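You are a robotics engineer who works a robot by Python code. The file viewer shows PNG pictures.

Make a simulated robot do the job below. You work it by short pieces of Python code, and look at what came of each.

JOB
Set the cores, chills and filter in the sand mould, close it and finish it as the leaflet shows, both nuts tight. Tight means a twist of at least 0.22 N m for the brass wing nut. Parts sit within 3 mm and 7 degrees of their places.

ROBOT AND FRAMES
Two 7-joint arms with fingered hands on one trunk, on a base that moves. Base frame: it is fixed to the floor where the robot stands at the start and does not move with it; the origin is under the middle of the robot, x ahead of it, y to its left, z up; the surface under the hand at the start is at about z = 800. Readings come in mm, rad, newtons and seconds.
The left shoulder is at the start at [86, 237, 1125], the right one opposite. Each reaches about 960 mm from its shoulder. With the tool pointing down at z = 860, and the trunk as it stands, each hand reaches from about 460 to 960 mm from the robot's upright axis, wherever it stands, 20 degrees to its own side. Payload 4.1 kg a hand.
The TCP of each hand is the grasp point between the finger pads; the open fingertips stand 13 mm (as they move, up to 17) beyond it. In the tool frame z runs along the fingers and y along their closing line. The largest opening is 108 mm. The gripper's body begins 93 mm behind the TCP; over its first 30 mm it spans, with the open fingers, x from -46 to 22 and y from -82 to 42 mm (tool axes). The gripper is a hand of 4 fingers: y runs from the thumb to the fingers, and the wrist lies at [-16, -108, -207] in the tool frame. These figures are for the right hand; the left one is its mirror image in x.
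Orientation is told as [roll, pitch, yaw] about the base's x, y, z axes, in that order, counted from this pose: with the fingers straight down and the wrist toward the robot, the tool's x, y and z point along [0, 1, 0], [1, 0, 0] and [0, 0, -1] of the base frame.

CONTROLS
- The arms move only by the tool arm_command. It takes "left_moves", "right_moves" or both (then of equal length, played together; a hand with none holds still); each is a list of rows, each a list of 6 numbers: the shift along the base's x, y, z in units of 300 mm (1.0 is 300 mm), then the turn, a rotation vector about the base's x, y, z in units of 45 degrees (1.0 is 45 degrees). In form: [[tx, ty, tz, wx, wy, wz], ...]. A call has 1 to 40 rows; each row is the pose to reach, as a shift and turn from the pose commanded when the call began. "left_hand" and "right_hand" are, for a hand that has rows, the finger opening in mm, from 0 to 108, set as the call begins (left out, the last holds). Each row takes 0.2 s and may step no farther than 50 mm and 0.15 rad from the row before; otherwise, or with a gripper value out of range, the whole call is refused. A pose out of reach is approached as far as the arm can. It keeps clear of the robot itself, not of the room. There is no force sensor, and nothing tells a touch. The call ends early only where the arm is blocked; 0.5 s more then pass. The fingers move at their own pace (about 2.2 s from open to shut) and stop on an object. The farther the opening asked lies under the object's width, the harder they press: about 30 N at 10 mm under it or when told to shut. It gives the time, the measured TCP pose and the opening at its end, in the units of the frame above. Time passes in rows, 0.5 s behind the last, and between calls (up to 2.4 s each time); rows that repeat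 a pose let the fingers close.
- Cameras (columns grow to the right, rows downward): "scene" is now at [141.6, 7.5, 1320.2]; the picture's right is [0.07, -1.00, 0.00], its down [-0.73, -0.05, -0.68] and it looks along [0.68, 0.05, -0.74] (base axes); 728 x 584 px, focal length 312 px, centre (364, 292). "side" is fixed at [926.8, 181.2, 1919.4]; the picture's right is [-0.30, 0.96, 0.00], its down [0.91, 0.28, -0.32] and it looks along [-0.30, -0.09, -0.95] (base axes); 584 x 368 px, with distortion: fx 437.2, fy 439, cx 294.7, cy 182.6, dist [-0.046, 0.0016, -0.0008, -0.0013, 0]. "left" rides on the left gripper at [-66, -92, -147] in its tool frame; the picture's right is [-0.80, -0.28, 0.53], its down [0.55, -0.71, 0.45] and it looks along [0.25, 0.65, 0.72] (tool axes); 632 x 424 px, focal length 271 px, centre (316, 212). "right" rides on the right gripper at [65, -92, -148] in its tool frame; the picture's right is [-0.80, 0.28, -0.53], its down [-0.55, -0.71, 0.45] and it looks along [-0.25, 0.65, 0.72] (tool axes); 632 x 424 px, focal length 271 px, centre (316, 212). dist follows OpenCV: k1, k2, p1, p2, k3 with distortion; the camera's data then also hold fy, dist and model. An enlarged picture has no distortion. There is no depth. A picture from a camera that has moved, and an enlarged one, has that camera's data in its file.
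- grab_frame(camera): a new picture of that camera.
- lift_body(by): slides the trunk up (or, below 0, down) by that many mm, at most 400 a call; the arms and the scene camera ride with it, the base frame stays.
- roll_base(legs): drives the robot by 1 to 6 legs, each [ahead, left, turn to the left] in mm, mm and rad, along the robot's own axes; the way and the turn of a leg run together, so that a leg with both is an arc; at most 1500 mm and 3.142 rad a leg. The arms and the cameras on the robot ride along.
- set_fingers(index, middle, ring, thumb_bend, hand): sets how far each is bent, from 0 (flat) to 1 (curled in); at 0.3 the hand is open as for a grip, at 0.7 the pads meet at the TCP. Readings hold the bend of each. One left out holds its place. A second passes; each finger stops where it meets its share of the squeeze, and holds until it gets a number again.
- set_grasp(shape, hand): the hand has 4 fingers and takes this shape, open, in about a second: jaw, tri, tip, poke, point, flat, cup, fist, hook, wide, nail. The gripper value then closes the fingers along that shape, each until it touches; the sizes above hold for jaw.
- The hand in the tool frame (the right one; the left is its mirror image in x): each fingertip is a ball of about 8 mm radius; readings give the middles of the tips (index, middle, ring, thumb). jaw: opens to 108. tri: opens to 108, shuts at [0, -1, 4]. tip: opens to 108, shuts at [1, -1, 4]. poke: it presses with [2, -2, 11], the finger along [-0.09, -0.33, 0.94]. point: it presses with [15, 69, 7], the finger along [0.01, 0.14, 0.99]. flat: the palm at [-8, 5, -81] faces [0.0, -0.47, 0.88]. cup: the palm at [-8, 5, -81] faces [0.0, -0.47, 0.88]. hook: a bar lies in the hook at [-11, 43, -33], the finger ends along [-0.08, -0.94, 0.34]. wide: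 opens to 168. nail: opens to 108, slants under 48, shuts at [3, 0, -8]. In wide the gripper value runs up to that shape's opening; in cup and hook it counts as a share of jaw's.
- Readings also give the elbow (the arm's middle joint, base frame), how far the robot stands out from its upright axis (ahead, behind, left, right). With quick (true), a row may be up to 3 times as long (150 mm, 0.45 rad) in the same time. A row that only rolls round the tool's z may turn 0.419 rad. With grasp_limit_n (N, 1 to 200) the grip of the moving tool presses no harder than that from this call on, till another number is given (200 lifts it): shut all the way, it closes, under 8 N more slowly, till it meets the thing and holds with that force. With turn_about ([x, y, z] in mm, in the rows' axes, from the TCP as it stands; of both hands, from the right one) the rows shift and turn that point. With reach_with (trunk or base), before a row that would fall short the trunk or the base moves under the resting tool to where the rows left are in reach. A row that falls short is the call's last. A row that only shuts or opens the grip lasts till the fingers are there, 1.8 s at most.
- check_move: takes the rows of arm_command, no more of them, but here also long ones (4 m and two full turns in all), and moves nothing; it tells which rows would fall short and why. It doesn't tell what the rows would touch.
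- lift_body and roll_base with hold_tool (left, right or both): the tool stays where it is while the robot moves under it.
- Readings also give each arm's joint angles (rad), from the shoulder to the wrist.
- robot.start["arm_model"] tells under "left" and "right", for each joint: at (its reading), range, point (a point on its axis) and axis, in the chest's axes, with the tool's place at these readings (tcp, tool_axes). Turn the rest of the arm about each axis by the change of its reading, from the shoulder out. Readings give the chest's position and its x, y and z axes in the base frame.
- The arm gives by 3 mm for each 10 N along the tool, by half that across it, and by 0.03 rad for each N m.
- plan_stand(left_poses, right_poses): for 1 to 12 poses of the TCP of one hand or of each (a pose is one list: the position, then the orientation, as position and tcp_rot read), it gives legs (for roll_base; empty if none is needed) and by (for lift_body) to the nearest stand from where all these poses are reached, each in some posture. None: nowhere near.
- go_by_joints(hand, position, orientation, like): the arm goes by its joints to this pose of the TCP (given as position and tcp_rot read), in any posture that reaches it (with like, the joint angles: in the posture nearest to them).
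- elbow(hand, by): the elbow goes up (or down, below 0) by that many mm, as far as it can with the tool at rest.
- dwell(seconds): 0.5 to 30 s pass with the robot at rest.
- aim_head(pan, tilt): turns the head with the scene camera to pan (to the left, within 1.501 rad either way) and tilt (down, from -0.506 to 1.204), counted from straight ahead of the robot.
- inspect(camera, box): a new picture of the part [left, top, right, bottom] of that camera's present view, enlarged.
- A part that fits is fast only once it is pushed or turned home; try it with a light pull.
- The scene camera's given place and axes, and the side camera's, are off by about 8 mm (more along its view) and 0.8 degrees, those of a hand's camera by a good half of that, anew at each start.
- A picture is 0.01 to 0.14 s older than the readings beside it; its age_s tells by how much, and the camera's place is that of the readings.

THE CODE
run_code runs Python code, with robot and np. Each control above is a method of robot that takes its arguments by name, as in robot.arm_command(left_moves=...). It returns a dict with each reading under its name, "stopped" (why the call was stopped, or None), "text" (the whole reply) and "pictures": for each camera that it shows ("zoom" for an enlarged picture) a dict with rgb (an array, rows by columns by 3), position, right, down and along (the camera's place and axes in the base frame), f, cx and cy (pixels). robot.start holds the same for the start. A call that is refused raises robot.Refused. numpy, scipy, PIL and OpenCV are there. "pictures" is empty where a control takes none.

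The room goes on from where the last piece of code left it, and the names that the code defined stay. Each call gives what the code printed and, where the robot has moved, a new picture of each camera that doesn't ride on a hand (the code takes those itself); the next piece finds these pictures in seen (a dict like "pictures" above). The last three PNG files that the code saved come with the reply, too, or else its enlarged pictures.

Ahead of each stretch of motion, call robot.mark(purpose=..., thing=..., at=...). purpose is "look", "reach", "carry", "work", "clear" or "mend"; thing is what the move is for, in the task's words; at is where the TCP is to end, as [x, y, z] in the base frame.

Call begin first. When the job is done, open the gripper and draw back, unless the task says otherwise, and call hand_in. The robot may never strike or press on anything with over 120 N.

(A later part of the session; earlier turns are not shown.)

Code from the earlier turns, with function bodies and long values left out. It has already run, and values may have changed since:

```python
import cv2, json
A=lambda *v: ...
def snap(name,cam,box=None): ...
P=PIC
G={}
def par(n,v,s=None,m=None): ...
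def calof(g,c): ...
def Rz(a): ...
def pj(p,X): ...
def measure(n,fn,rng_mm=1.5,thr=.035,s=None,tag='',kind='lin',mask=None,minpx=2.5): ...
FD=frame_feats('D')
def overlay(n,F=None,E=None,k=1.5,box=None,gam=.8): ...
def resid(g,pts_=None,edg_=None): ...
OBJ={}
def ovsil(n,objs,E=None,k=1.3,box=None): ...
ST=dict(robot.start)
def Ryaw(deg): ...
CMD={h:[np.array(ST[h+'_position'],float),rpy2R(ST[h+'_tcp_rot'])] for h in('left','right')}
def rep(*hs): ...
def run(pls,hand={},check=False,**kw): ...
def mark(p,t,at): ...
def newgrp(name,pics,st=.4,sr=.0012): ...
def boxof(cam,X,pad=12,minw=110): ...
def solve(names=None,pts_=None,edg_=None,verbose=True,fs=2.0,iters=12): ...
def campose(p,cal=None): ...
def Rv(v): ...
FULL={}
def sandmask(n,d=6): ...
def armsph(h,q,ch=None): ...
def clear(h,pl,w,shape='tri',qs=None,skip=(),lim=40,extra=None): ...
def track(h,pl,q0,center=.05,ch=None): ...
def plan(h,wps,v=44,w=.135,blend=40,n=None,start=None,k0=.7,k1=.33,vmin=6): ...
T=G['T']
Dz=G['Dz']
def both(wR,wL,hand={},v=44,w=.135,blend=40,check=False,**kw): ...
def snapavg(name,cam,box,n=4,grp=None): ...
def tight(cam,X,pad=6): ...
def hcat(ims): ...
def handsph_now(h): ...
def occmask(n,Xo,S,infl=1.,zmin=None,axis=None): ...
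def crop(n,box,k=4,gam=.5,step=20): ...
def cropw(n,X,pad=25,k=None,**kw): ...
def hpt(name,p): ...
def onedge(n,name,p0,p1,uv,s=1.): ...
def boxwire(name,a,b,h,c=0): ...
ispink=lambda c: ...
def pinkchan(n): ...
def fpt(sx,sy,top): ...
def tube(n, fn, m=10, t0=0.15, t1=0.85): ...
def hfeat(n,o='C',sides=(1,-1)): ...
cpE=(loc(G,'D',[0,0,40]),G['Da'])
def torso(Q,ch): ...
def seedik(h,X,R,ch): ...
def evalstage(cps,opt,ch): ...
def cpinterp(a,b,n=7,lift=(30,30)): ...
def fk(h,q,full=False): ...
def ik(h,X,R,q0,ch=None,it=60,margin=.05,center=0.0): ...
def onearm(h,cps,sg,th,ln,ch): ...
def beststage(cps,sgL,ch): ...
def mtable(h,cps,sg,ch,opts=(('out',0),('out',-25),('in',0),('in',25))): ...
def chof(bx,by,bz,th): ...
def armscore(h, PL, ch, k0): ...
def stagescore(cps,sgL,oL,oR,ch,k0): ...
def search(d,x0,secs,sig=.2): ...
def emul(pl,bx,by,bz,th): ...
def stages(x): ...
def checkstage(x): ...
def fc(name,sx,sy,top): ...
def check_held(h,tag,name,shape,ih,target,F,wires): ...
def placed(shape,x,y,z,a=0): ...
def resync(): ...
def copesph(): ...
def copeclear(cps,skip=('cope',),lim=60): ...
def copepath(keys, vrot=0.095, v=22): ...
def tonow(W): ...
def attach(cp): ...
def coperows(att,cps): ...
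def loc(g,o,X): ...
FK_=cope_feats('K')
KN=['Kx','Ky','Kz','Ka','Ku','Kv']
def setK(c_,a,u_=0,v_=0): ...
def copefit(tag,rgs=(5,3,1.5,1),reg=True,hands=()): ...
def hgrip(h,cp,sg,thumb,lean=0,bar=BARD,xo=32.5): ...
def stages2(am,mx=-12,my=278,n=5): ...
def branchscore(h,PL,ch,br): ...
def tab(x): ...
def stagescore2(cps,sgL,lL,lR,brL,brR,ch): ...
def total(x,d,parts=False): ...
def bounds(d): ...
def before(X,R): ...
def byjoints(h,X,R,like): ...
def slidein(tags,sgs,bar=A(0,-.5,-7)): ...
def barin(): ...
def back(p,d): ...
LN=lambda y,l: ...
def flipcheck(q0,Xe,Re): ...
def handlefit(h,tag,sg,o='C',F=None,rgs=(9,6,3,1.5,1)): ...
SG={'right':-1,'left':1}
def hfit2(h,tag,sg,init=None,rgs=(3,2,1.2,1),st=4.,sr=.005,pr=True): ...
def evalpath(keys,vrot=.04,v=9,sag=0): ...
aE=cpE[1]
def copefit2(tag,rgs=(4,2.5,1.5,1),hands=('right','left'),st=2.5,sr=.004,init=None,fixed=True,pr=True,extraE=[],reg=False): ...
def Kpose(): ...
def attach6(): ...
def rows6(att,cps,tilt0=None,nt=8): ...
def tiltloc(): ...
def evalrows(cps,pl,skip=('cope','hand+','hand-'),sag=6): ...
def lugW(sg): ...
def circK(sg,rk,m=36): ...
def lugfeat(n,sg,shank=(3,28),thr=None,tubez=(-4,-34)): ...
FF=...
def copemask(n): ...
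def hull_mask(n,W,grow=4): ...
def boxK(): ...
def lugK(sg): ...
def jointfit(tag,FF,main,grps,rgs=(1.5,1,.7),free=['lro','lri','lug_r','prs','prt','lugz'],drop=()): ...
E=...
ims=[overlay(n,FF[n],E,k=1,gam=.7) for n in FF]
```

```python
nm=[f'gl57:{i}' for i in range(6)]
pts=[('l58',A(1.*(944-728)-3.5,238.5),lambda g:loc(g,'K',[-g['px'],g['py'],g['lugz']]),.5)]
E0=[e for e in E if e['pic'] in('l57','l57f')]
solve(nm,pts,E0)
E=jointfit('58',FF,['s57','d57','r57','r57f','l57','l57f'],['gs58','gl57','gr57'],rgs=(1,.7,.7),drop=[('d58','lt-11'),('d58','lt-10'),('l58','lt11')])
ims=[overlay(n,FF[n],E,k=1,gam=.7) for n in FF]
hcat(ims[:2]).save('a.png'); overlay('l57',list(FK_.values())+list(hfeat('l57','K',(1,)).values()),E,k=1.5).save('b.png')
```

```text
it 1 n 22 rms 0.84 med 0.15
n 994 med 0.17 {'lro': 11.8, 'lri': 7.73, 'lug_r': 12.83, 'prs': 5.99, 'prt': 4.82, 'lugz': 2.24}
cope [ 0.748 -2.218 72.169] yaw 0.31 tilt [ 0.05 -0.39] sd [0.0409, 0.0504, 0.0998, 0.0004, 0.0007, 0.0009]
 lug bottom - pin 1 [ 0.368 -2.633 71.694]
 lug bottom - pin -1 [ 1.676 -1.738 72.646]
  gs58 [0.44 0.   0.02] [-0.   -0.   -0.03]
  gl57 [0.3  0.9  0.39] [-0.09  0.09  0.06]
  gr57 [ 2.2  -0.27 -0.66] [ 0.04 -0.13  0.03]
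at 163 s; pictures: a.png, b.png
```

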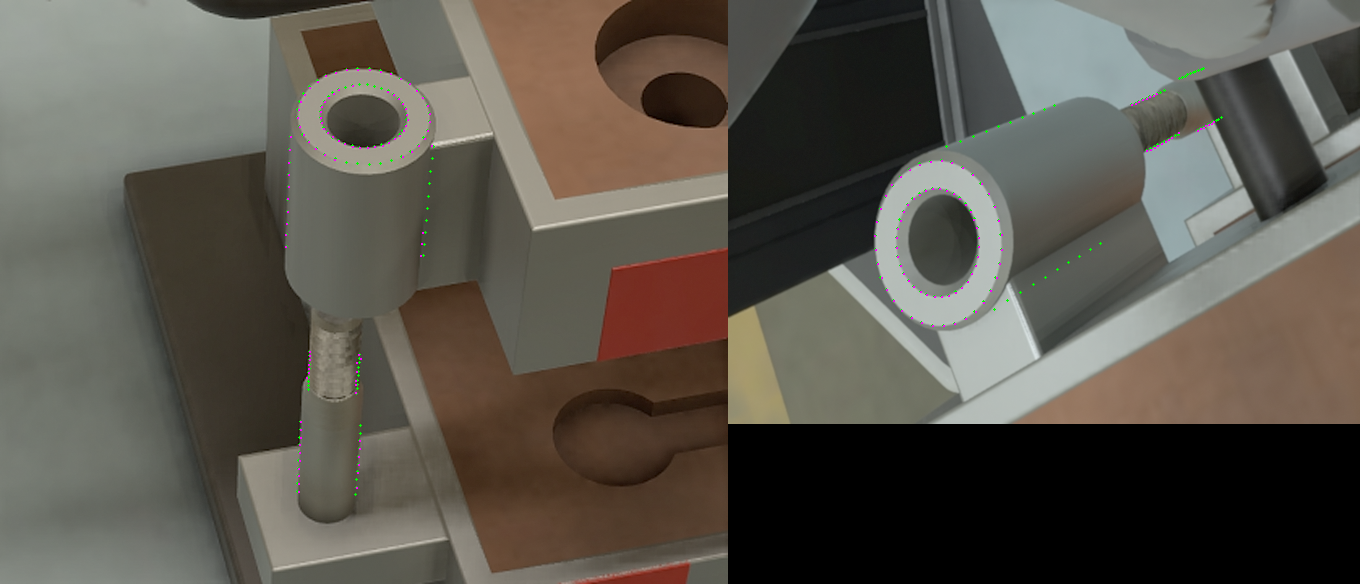

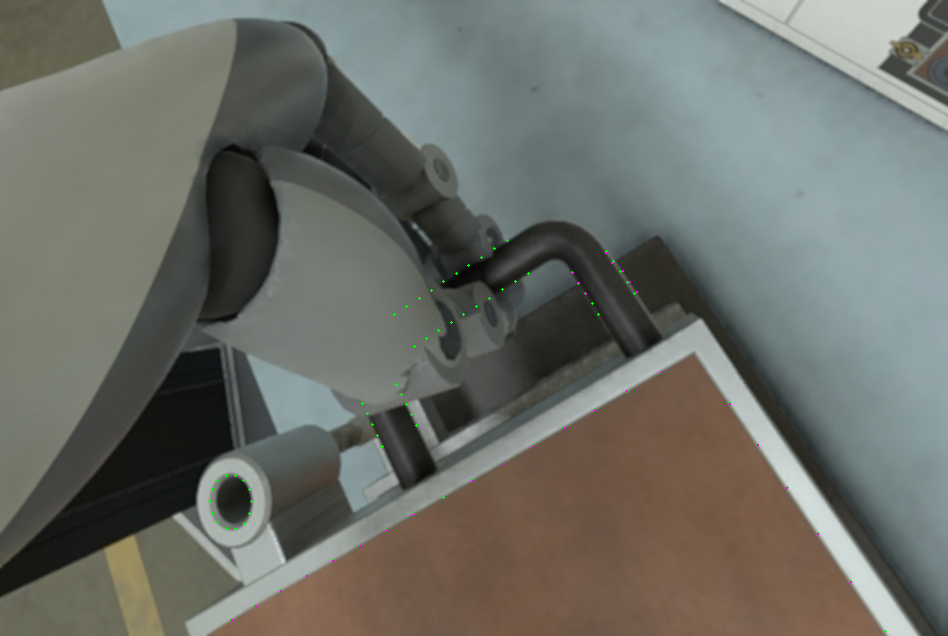

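```python
def remeasure(tag,prev,rgs=(3,1.5,1,.7)):
    W=loc(G,'K',[[x,y,z] for x in(-90,90) for y in(-160,160) for z in(-40,0)]+[[-90,120,-(G['Kz']-Dz)-5],[-90,-120,-(G['Kz']-Dz)-5]]); main=[]
    for cam,pre in(('scene','s'),('side','d')):
        n=pre+tag; FULL[cam]=snap(n+'f',cam); snapavg(n,cam,boxof(cam,W,3,100),2); main.append(n)
    hb=G['Kz']-40-Dz; FF={}
    for h in('right','left'):
        sg=SG[h]; n=h[0]+tag; FULL[h]=snapavg(n+'f',h,None,2); Wh=loc(G,'K',[[sg*x,sg*y,z] for x in(-75,95) for y in(90,170) for z in(-25,5)]); snapavg(n,h,boxof(h,Wh,10,100),2); main+=[n,n+'f']
        snapavg(n+'L',h,boxof(h,lugW(sg),3,60),2); newgrp('g'+n,[n,n+'f',n+'L'],2.5,.004)
        # the hand camera rides with the cope: start from its last pose relative to it
        cK,RK=Kpose(); c_,R_=CAMREL[h]; cw=cK+RK@c_; Rw=RK@R_; p=P[n]; c0,R0=campose(p,np.zeros(6)); cal=np.r_[R0.T@(cw-c0),cv2.Rodrigues(R0.T@Rw)[0].ravel()]-calof(G,h)
        for i in range(6): G[f'g{n}:{i}']=float(cal[i])
        FF[n+'L']=lugfeat(n+'L',sg,None,None,None)
    snapavg('s'+tag+'L','scene',boxof('scene',lugW(1),3,60),2); newgrp('gs'+tag,['s'+tag,'s'+tag+'L'],.7,.0015)
    FF['s'+tag+'L']=lugfeat('s'+tag+'L',1,(3,min(26,hb-16)) if hb>25 else None,None,(-4,-34))
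    E=jointfit(tag,FF,main,['gs'+tag,'gl'+tag,'gr'+tag],rgs=rgs,free=[])
    hcat([overlay('s'+tag,FK_,E,k=1),overlay('s'+tag+'L',FF['s'+tag+'L'],E,k=1)]).save('a.png'); hcat([overlay(n,FF[n],E,k=1) for n in('r'+tag+'L','l'+tag+'L')]).save('b.png')
    camrel(tag); return E
def camrel(tag):
    cK,RK=Kpose()
    for h in SG: c_,R_=campose(P[h[0]+tag]); CAMREL[h]=(RK.T@(c_-cK),RK.T@R_)
CAMREL={}; camrel('57')
AT6=attach6(); t0_=tiltloc(); c0_=Kpose()[0]-cpE[0]; da=G['Ka']-aE
hs=[71,69.5,67.5,65.5,63.5,61.5,59.5,57,54,51]; fr=[.35,.75,1,1,1,1,1,1,1,1]
cps=[(cpE[0]+A(c0_[0]*(1-f),c0_[1]*(1-f),z),aE+da*(1-f)) for z,f in zip(hs,fr)]
run(rows6(AT6,cps,t0_,3)); rep('left','right'); setK(*cps[-1])
E=remeasure('59','57')
```

```text
t=165.9 left pos [605.3  47.2 940.7] rpy° [-4.87 24.01 99.24] err [-0.939 -5.988 -5.849] [-0.17  0.29 -0.19] w 0.0 
   q [1.623, 0.616, -1.552, 1.447, -1.52, 1.545, -0.171] tips [[-7.9, 0.3, 3.2], [10.9, -2.8, 0.0], [27.0, -5.0, -71.8], [-1.7, -5.2, 1.0]] chest [0.2, 50.2, 1186.8]
t=165.9 right pos [ 606.8 -257.9  941.5] rpy° [  5.1   24.41 -76.32] err [ 0.44   2.573 -6.845] [0.43 0.22 0.2 ] w 0.1 
   q [1.583, 1.194, -1.721, 2.009, 1.435, -1.286, 2.477] tips [[8.5, 4.8, 3.7], [-10.8, -2.8, -0.5], [-26.9, -3.6, -70.9], [3.3, 0.3, 0.6]] chest [0.2, 50.2, 1186.8]
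n 757 med 0.19 {}
cope [-0.728  0.823 50.567] yaw 0.26 tilt [0.06 0.35] sd [0.0469, 0.0561, 0.1106, 0.0005, 0.0009, 0.001]
 lug bottom - pin 1 [-1.533  0.476 51.193]
 lug bottom - pin -1 [-0.406  1.247 49.942]
  gs59 [ 0.02 -0.26 -0.09] [-0.01  0.01  0.01]
  gl59 [0.96 1.04 0.24] [-0.05  0.04  0.  ]
  gr59 [ 1.01  1.28 -0.05] [ 0.23  0.03 -0.01]
at 166 s; pictures: scene, side, a.png, b.png
```

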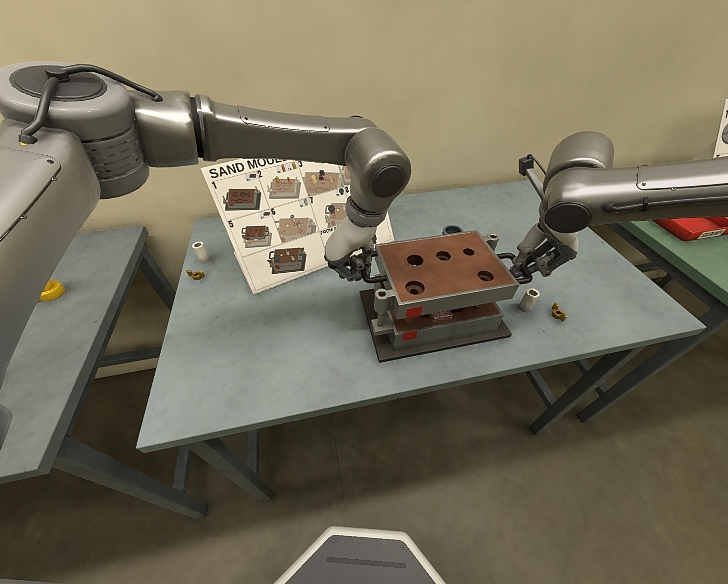

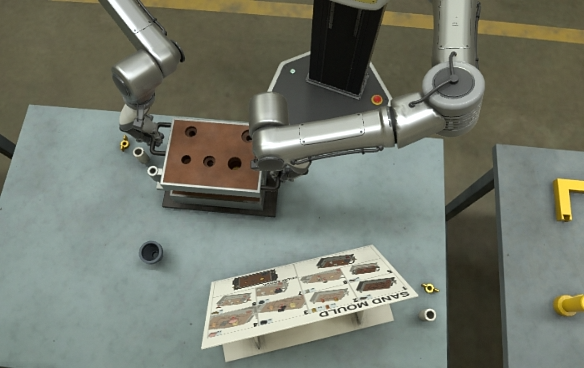

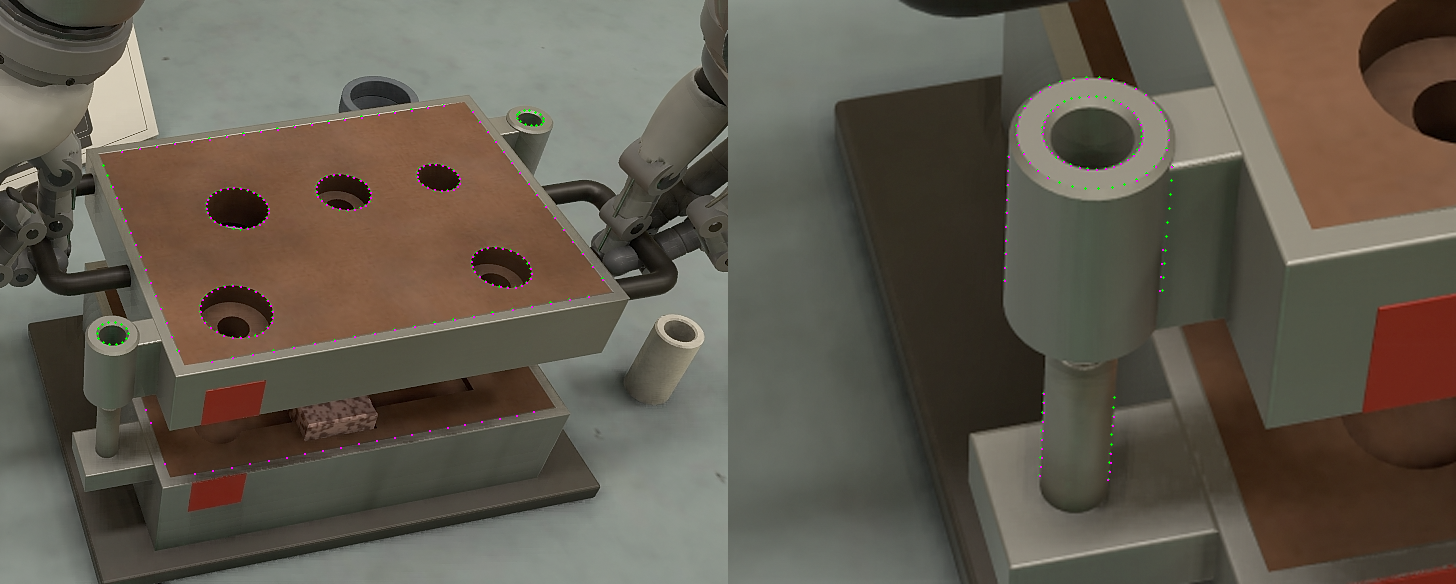

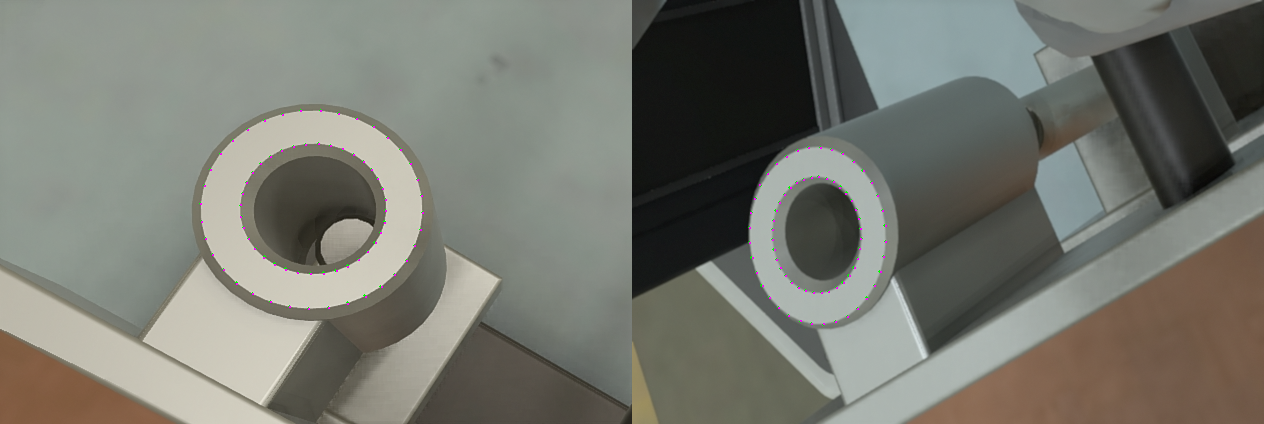

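```python
def lower(hs,gain=.6):
    att=attach6(); t0=tiltloc(); c0=Kpose()[0]-cpE[0]; da=G['Ka']-aE; out={h:[] for h in att}
    for i,z in enumerate(hs):
        f=gain*min(1,(i+1)/3); c_=cpE[0]+A(c0[0]*(1-f),c0[1]*(1-f),z); Rk=Rz(aE+da*(1-f))@Rv(t0*(1-f))
        for h in att: out[h].append((c_+Rk@att[h][0],Rk@att[h][1]))
    run(out); rep('left','right'); setK(cpE[0]+A(0,0,hs[-1]),aE)
lower([48.5,46,43,40,37.5,35,32.5,30,27.5,25],.65)
E=remeasure('60','59')
```

```text
t=168.4 left pos [607.3  45.7 915.3] rpy° [-5.1  23.89 99.01] err [ 0.036 -6.942 -5.578] [ 0.01  0.33 -0.16] w 0.0 
   q [1.59, 0.595, -1.569, 1.429, -1.552, 1.513, -0.169] tips [[-7.9, 0.3, 3.2], [11.3, -4.3, -0.6], [27.0, -5.0, -71.8], [-1.7, -5.2, 1.0]] chest [0.2, 50.1, 1186.8]
t=168.4 right pos [ 607.1 -258.2  915.6] rpy° [  5.04  24.24 -76.49] err [ 0.662  2.816 -7.274] [0.29 0.45 0.23] w 0.1 
   q [1.539, 1.176, -1.731, 2.002, 1.388, -1.26, 2.498] tips [[8.5, 4.8, 3.7], [-10.8, -2.8, -0.5], [-26.9, -3.6, -70.9], [3.3, 0.3, 0.6]] chest [0.2, 50.1, 1186.8]
n 724 med 0.21 {}
cope [-0.088  0.376 24.802] yaw -0.16 tilt [-0.22  0.38] sd [0.0577, 0.0719, 0.1553, 0.0006, 0.0011, 0.0011]
 lug bottom - pin 1 [-0.015  0.448 24.871]
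 lug bottom - pin -1 [-0.688 -0.007 24.735]
  gs60 [ 0.01 -0.25  0.13] [-0.05  0.03 -0.03]
  gl60 [1.27 1.52 0.78] [-0.05  0.03  0.09]
  gr60 [ 1.29  0.74 -0.37] [0.24 0.1  0.12]
at 168 s; pictures: scene, side, a.png, b.png
```

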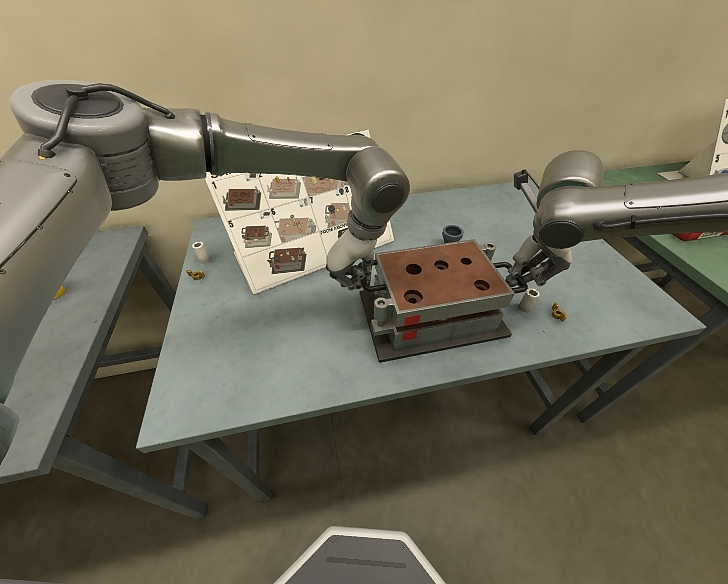

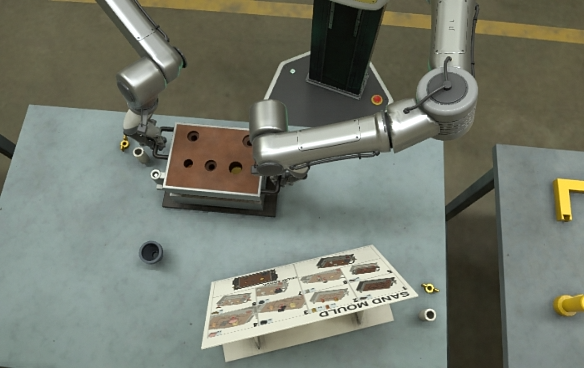

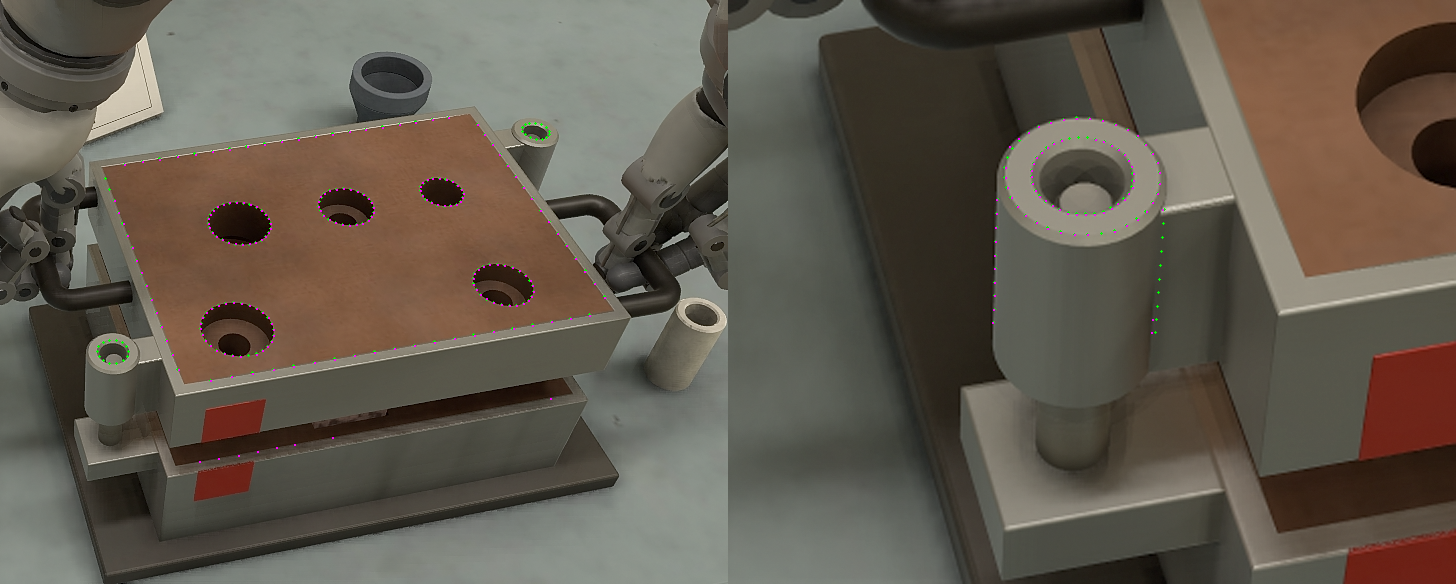

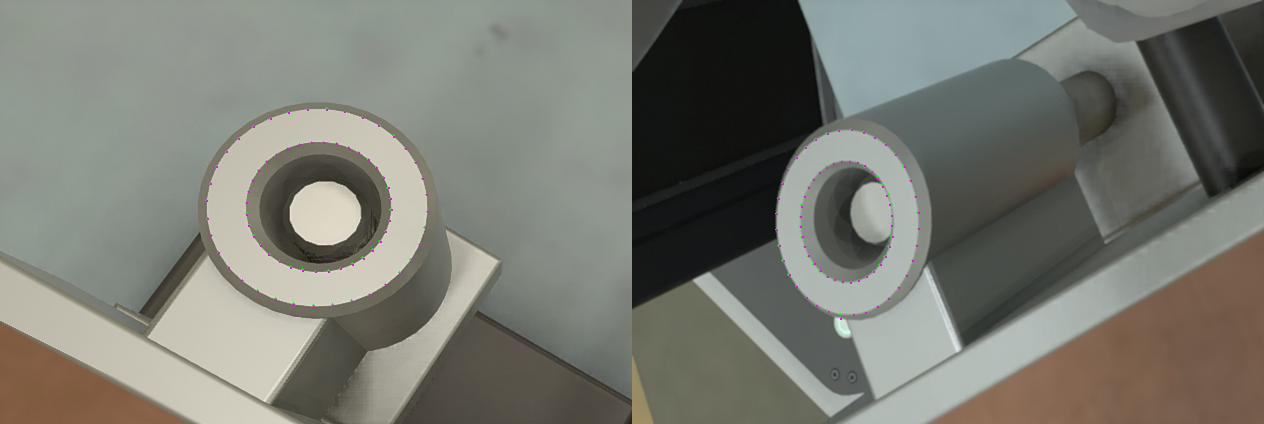

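```python
for h in SG:
    X,R=CMD[h]; print(h,clear(h,[(X-A(0,0,36),R)],22,skip=('cope','hand+','hand-')))
lower([22.5,19.5,16.5,13.5,10.5,7.5,5,3,1,-.7,-2.2,-3.5,-4.5],.4)
setK(cpE[0],aE)
E=remeasure('61','60')
```

```text
right {'drag': (14.8, 0, 18), 'SR': (36.1, 0, 2)}
left {'drag': (19.9, 0, 18)}
t=171.5 left pos [608.3  45.  888.4] rpy° [-5.27 23.95 98.95] err [ 1.131 -7.519 -3.426] [-0.11  0.32 -0.21] w 0.0 
   q [1.553, 0.571, -1.588, 1.408, -1.585, 1.48, -0.168] tips [[-8.7, 0.2, 2.4], [10.0, -8.1, -1.3], [27.0, -5.0, -71.8], [-2.2, -4.6, 1.0]] chest [-0.3, 50.8, 1188.6]
t=171.5 right pos [ 606.4 -258.1  889.1] rpy° [  5.33  24.35 -76.26] err [-0.282  3.043 -4.233] [0.37 0.38 0.28] w 0.1 
   q [1.499, 1.15, -1.761, 1.983, 1.332, -1.215, 2.52] tips [[9.7, 3.9, 2.5], [-10.8, -6.7, -3.2], [-26.9, -3.6, -70.9], [3.0, 2.3, -0.5]] chest [-0.3, 50.8, 1188.6]
n 666 med 0.25 {}
cope [0.025 0.025 0.366] yaw 0.29 tilt [0.02 0.07] sd [0.1678, 0.1741, 0.5316, 0.0007, 0.0013, 0.0012]
 lug bottom - pin 1 [-0.638 -0.38   0.51 ]
 lug bottom - pin -1 [0.596 0.462 0.222]
  gs61 [ 0.1  -0.19  0.02] [0.01 0.01 0.01]
  gl61 [-0.4   0.2  -2.35] [ 0.02 -0.01 -0.05]
  gr61 [ 3.11  1.37 -0.25] [0.22 0.08 0.03]
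at 171 s; pictures: scene, side, a.png, b.png
```

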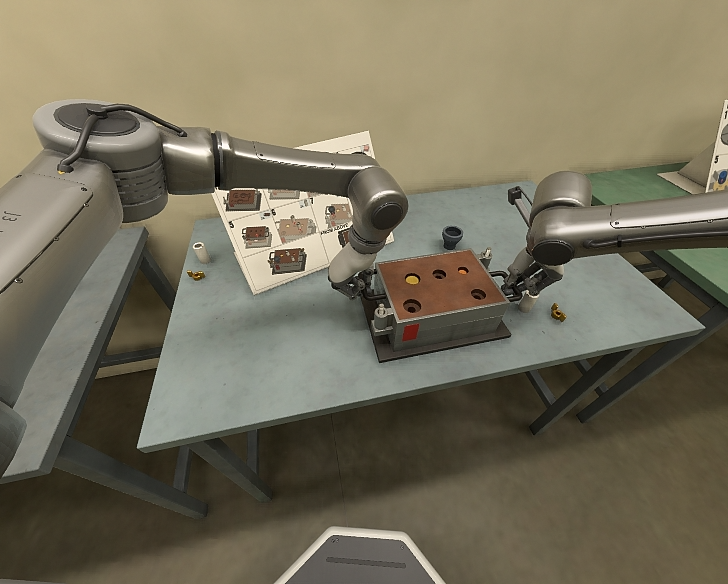

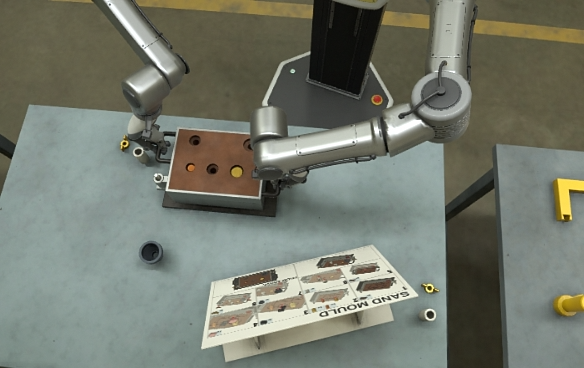

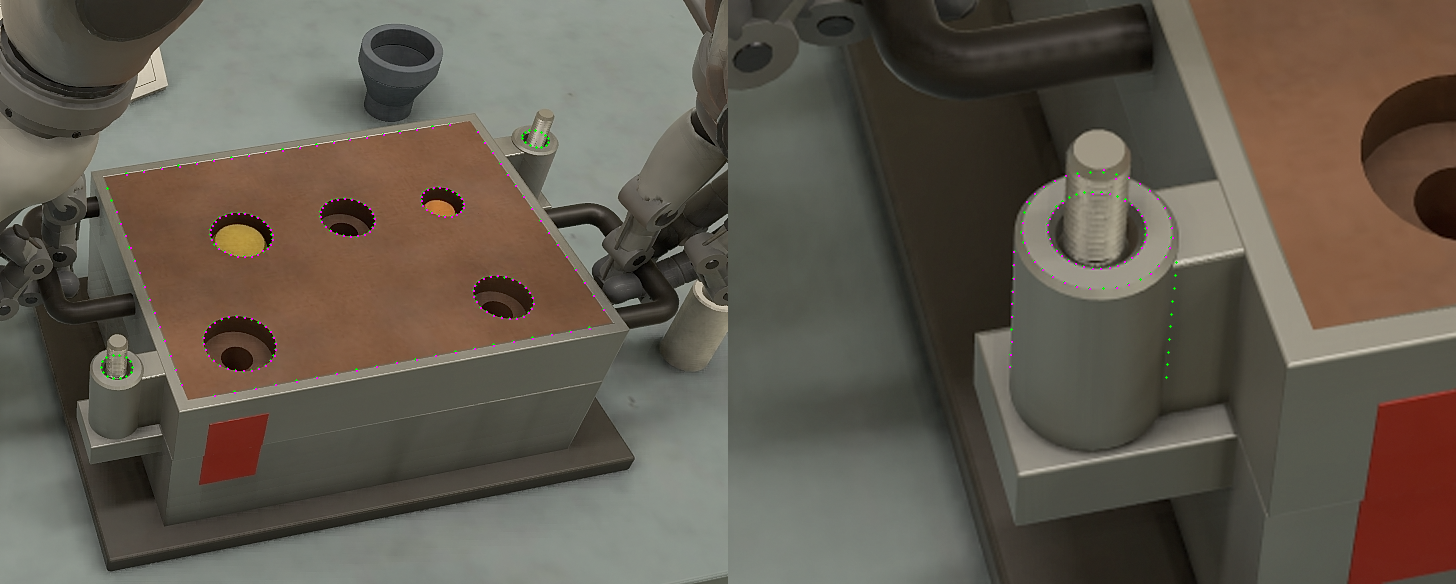

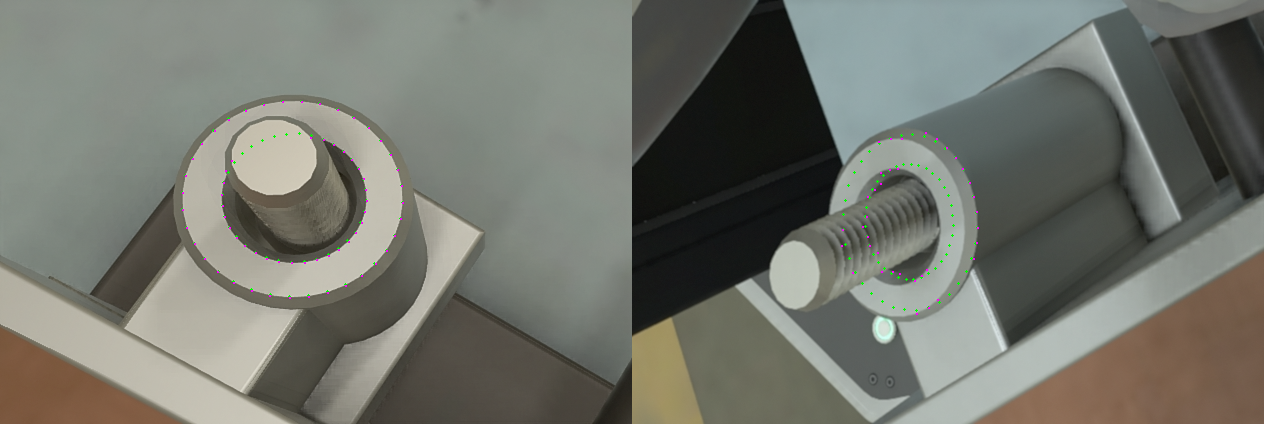

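```python
for cam in('scene','side','left','right'): FULL[cam]=snap(cam+'F',cam)
def bx(X,r,h): return np.array([[X[0]+a,X[1]+b,T+c] for a in(-r,r) for b in(-r,r) for c in(0,h)])
ims=[]
for nm_,X,r,h in(('SR',(626,-335),20,58),('NR',(603,-402),32,28),('SL',(798,488),20,58),('NL',(729,484),32,28)):
    for cam,pre in(('scene','s'),('side','d')):
        snapavg(pre+'62'+nm_,cam,tight(cam,bx(X,r,h)),4)
hcat([overlay('s62'+k,None,k=.5) for k in('SR','NR','SL','NL')]).save('a.png'); hcat([overlay('d62'+k,None,k=.65) for k in('SR','NR','SL','NL')]).save('b.png')
hcat([overlay('rightF',None,k=1.2),overlay('leftF',None,k=1.2)]).save('c.png')
```

```text
at 171 s; pictures: a.png, b.png, c.png
```

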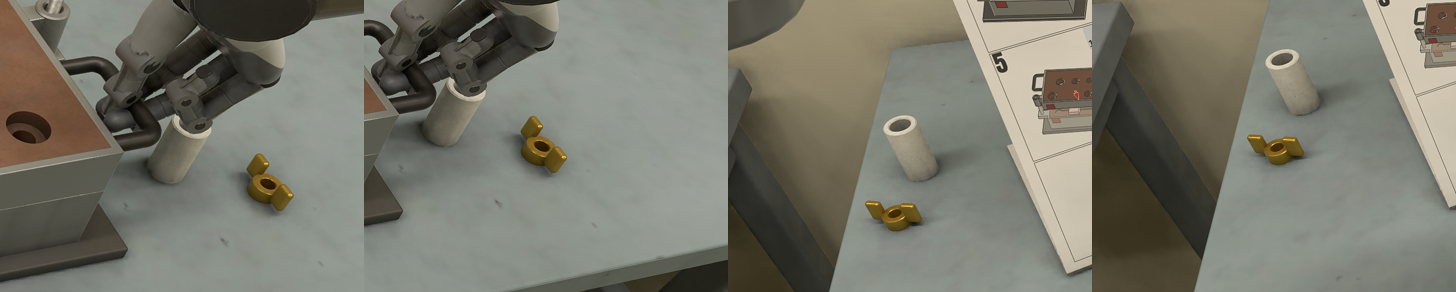

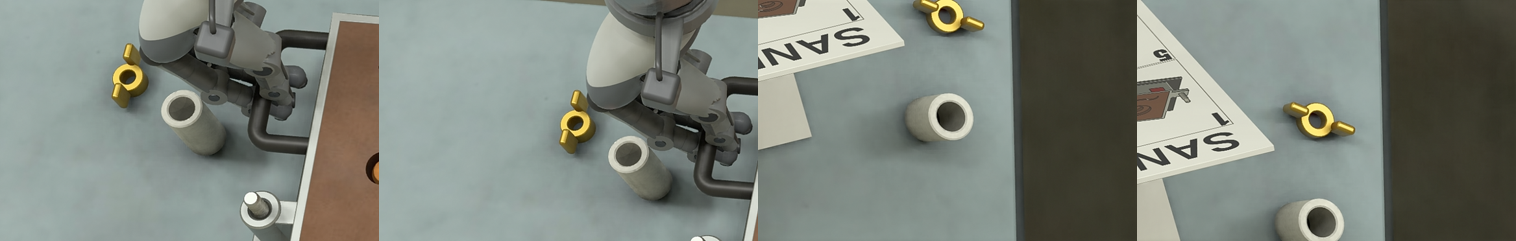

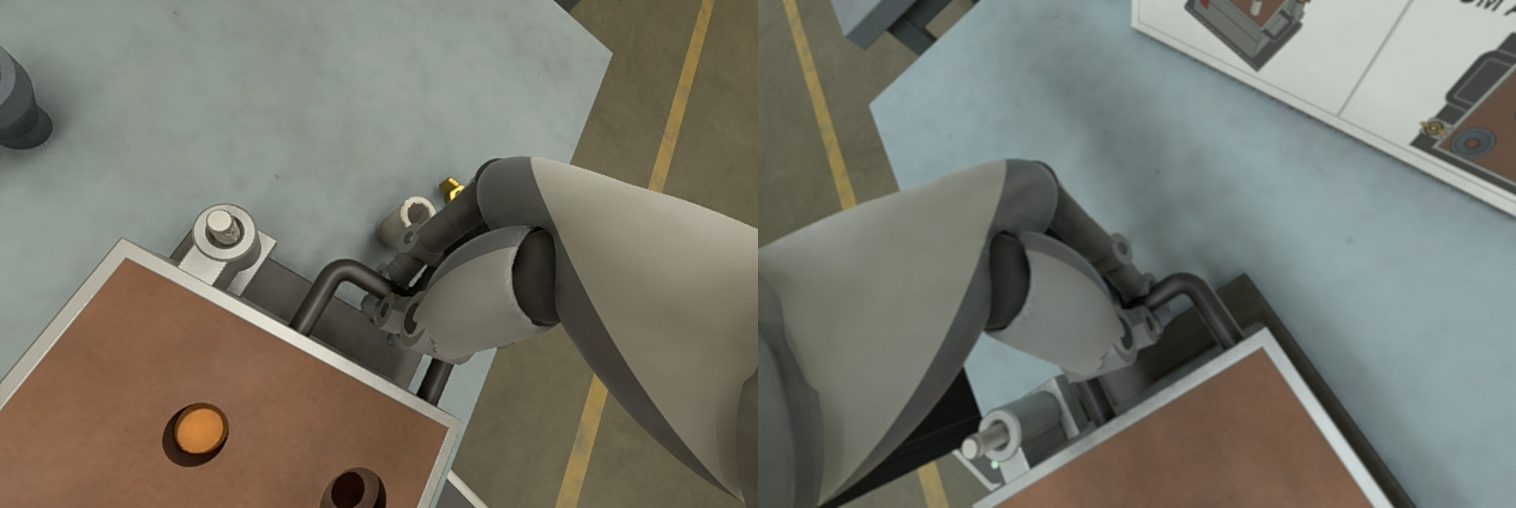

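```python
setK(cpE[0]+A(0,0,.2),aE+np.radians(.2))
SRp=A(G['SRx'],G['SRy'],T); SLp=A(G['SLx'],G['SLy'],T)
def trial(h,wps,w,start=None,q0=None,shape='tri',skip=(),extra=None,**kw):
    pl=plan(h,wps,start=start,**kw); qs,es=track(h,pl,ST[h+'_joint angles'] if q0 is None else q0)
    print(h,len(pl),'err',es.max().round(2),'qend',qs[-1].round(2),'qmin',qs.min(0).round(2),'qmax',qs.max(0).round(2),'\n  ',clear(h,pl,w,shape,qs=qs,skip=skip,extra=extra)); return pl,qs
bR=back(CMD['right'],46); bL=back(CMD['left'],46)
pR0,qR0=trial('right',[bR],22,skip=('hand-',)); pL0,qL0=trial('left',[bL],22,skip=('hand+',))
hvR=(SRp+A(0,0,55+12.5+14),Ryaw(-12)); hvL=(SLp+A(0,0,55+12.5+14),Ryaw(14))
wR=[(A(618,-325,945),LN(-45,10)),(hvR[0]+A(0,0,30),hvR[1]),hvR]
wL=[(A(585,190,955),LN(72,14)),(A(600,440,945),LN(32,4)),(A(760,492,925),Ryaw(14)),(hvL[0]+A(0,0,20),hvL[1]),hvL]
pR,qR=trial('right',wR,50,start=bR,q0=qR0[-1],blend=25); pL,qL=trial('left',wL,50,start=bL,q0=qL0[-1],blend=[60,90,30,12])
print(clear('right',[(SRp+A(0,0,40),hvR[1])],50),clear('left',[(SLp+A(0,0,40),hvL[1])],50))
```

```text
right 6 err 0.01 qend [ 1.38  1.21 -1.49  1.98  1.36 -1.4   2.42] qmin [ 1.35  1.16 -1.58  1.97  1.3  -1.4   2.42] qmax [ 1.38  1.21 -1.49  1.98  1.36 -1.33  2.48] 
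   {'drag': (25.1, 0, 18), 'cope': (6.1, 0, 19)}
left 6 err 0.01 qend [ 1.65  0.67 -1.64  1.5  -1.5   1.47 -0.17] qmin [ 1.57  0.6  -1.64  1.42 -1.57  1.47 -0.17] qmax [ 1.65  0.67 -1.61  1.5  -1.5   1.47 -0.17] 
   {'drag': (28.9, 0, 18), 'cope': (14.7, 0, 19)}
right 14 err 0.01 qend [ 1.17  1.32 -1.57  2.    0.66 -0.93  1.52] qmin [ 1.17  1.22 -1.6   1.98  0.66 -1.39  1.51] qmax [ 1.42  1.35 -1.5   2.04  1.33 -0.93  2.37] 
   {'cope': (32.2, 0, 18), 'SR': (22.2, 13, 0), 'hand-': (30.8, 1, 18)}
left 20 err 0.02 qend [ 1.32  1.14 -1.65  0.96 -1.58  0.63 -2.6 ] qmin [ 1.32  0.68 -1.77  0.96 -1.98  0.63 -2.6 ] qmax [ 1.71  1.44 -1.65  1.86 -1.5   1.48 -0.2 ] 
   {'leaf': (32.2, 19, 28), 'cope': (38.4, 0, 18), 'SL': (22.2, 19, 0), 'hand+': (29.5, 0, 18)}
{'table': (28.0, 0, 0), 'SR': (11.1, 0, 18), 'NR': (39.0, 0, 18), 'hand-': (27.6, 0, 22)} {'table': (28.0, 0, 0), 'leaf': (19.9, 0, 28), 'SL': (11.1, 0, 18), 'NL': (6.4, 0, 18)}
at 171 s; pictures: none, as the robot has not moved
```

```python
mark('clear','cope (upper mould half)',bR[0])
run({'right':[tuple(CMD['right'])],'left':[tuple(CMD['left'])]},{'right':22,'left':22}); rep('left','right'); barin()
if all(ST[h+'_gripper_width']>18 for h in SG):
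    both([bR],[bL],v=16); 
    mark('reach','the two white sleeves',SRp+A(0,0,40))
    a=plan('right',wR,blend=25); b=plan('left',wL,blend=[60,90,30,12]); n=max(len(a),len(b))
    run({'right':plan('right',wR,blend=25,n=n),'left':plan('left',wL,blend=[60,90,30,12],n=n)},{'right':50,'left':50}); rep('left','right')
print(robot.start['arm_model']['left']['range'],robot.start['arm_model']['right']['range'])
```

```text
t=173.9 left pos [607.1  53.6 892.2] rpy° [-5.39 24.01 99.12] err [-0.069  1.081  0.374] [-0.15  0.2   0.01] w 24.1 
   q [1.555, 0.592, -1.587, 1.422, -1.585, 1.48, -0.169] tips [[-8.6, 18.4, 3.3], [8.9, 20.2, 3.9], [27.5, -6.9, -60.0], [1.3, -19.3, 2.8]] chest [-1.5, 52.3, 1187.5]
t=173.9 right pos [ 607.6 -262.7  893.6] rpy° [  5.33  24.06 -76.55] err [ 0.918 -1.557  0.267] [ 0.09  0.31 -0.01] w 22.4 
   q [1.503, 1.154, -1.758, 1.97, 1.342, -1.22, 2.506] tips [[9.3, 19.2, 3.2], [-10.1, 18.6, 3.4], [-27.9, -8.8, -60.0], [-1.1, -20.6, 3.5]] chest [-1.5, 52.3, 1187.5]
right bar in tool [ 1.85   0.748 -9.281]  left bar in tool [ 1.669 -7.069 -7.649]  
t=180.7 left pos [797.8 486.7 884.1] rpy° [ 0.   -0.23 13.87] err [ 0.007 -0.955  0.535] [ 0.06 -0.22 -0.13] w 48.7 
   q [1.34, 1.143, -1.674, 0.983, -1.58, 0.635, -2.583] tips [[-9.0, 31.7, 4.7], [9.1, 33.5, 3.5], [27.5, -6.9, -60.0], [2.8, -33.2, 2.8]] chest [-2.6, 52.5, 1185.0]
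t=180.7 right pos [ 629.3 -335.8  882.5] rpy° [  0.11   0.   -12.38] err [ 3.168 -0.979 -1.065] [ 0.11 -0.02 -0.38] w 49.5 
   q [1.391, 1.328, -1.866, 1.998, 0.642, -0.819, 1.649] tips [[9.3, 31.1, 3.5], [-9.7, 31.8, 3.9], [-27.9, -8.8, -60.0], [-2.8, -32.2, 1.8]] chest [-2.6, 52.5, 1185.0]
[[-1.15192, 2.96706], [-0.40143, 2.56563], [-2.56563, 2.56563], [0.03491, 2.51327], [-2.86234, 2.86234], [-2.00713, 2.00713], [-3.00197, 3.00197]] [[-1.15192, 2.96706], [-0.40143, 2.56563], [-2.56563, 2.56563], [0.03491, 2.51327], [-2.86234, 2.86234], [-2.00713, 2.00713], [-3.00197, 3.00197]]
at 181 s; pictures: scene, side
```

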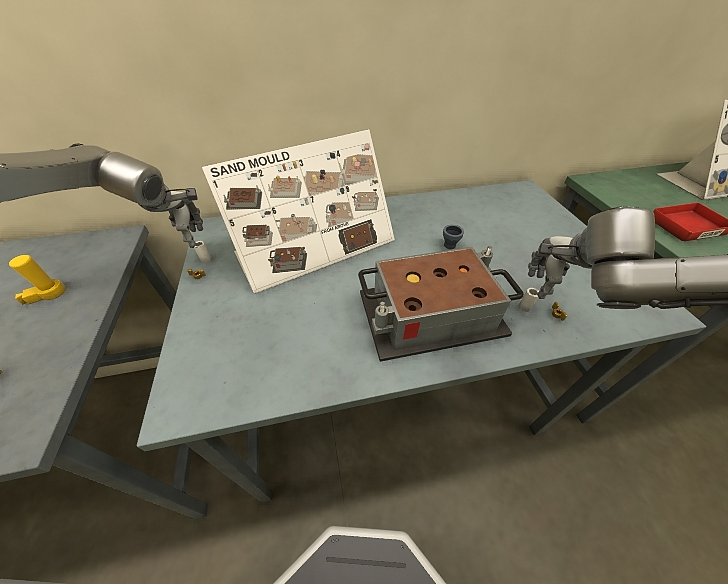

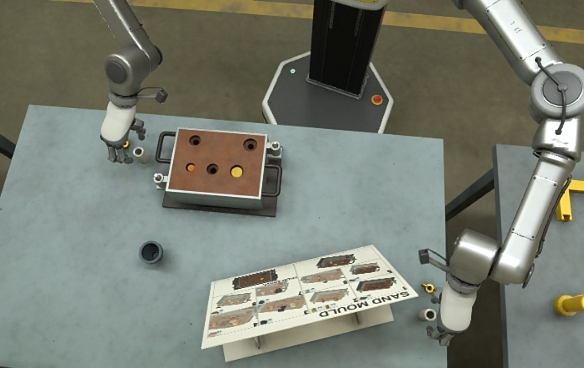

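```python
pics,E=copefit('63',rgs=(3,1.5,1),reg=False); print(Kpose()[0]-cpE[0])
snapavg('lf1','scene',[262,168,402,280],4); overlay('lf1',None,k=2,gam=1).save('a.png')
ims=[]
for h,nm_ in(('right','SR'),('left','SL')):
    FULL[h]=snapavg(h[0]+'63f',h,None,2); n=h[0]+'63'; snapavg(n,h,boxof(h,OBJ[nm_](G),25,105),3); newgrp('g'+n,[n,n+'f'],2.5,.003)
    ims.append(ovsil(n,[OBJ[nm_]],k=1.2))
hcat(ims).save('b.png'); hcat([overlay('r63f',None,k=1.2),overlay('l63f',None,k=1.2)]).save('c.png')
```

```text
cope n [218, 213] med 0.36 pos [ 607.403 -108.414  913.753] yaw 12.71 tilt [-0.01  0.07] sd [0.0311, 0.0301, 0.0449, 0.0004, 0.0006, 0.0007]
[-0.046  0.099  0.063]
at 181 s; pictures: a.png, b.png, c.png
```

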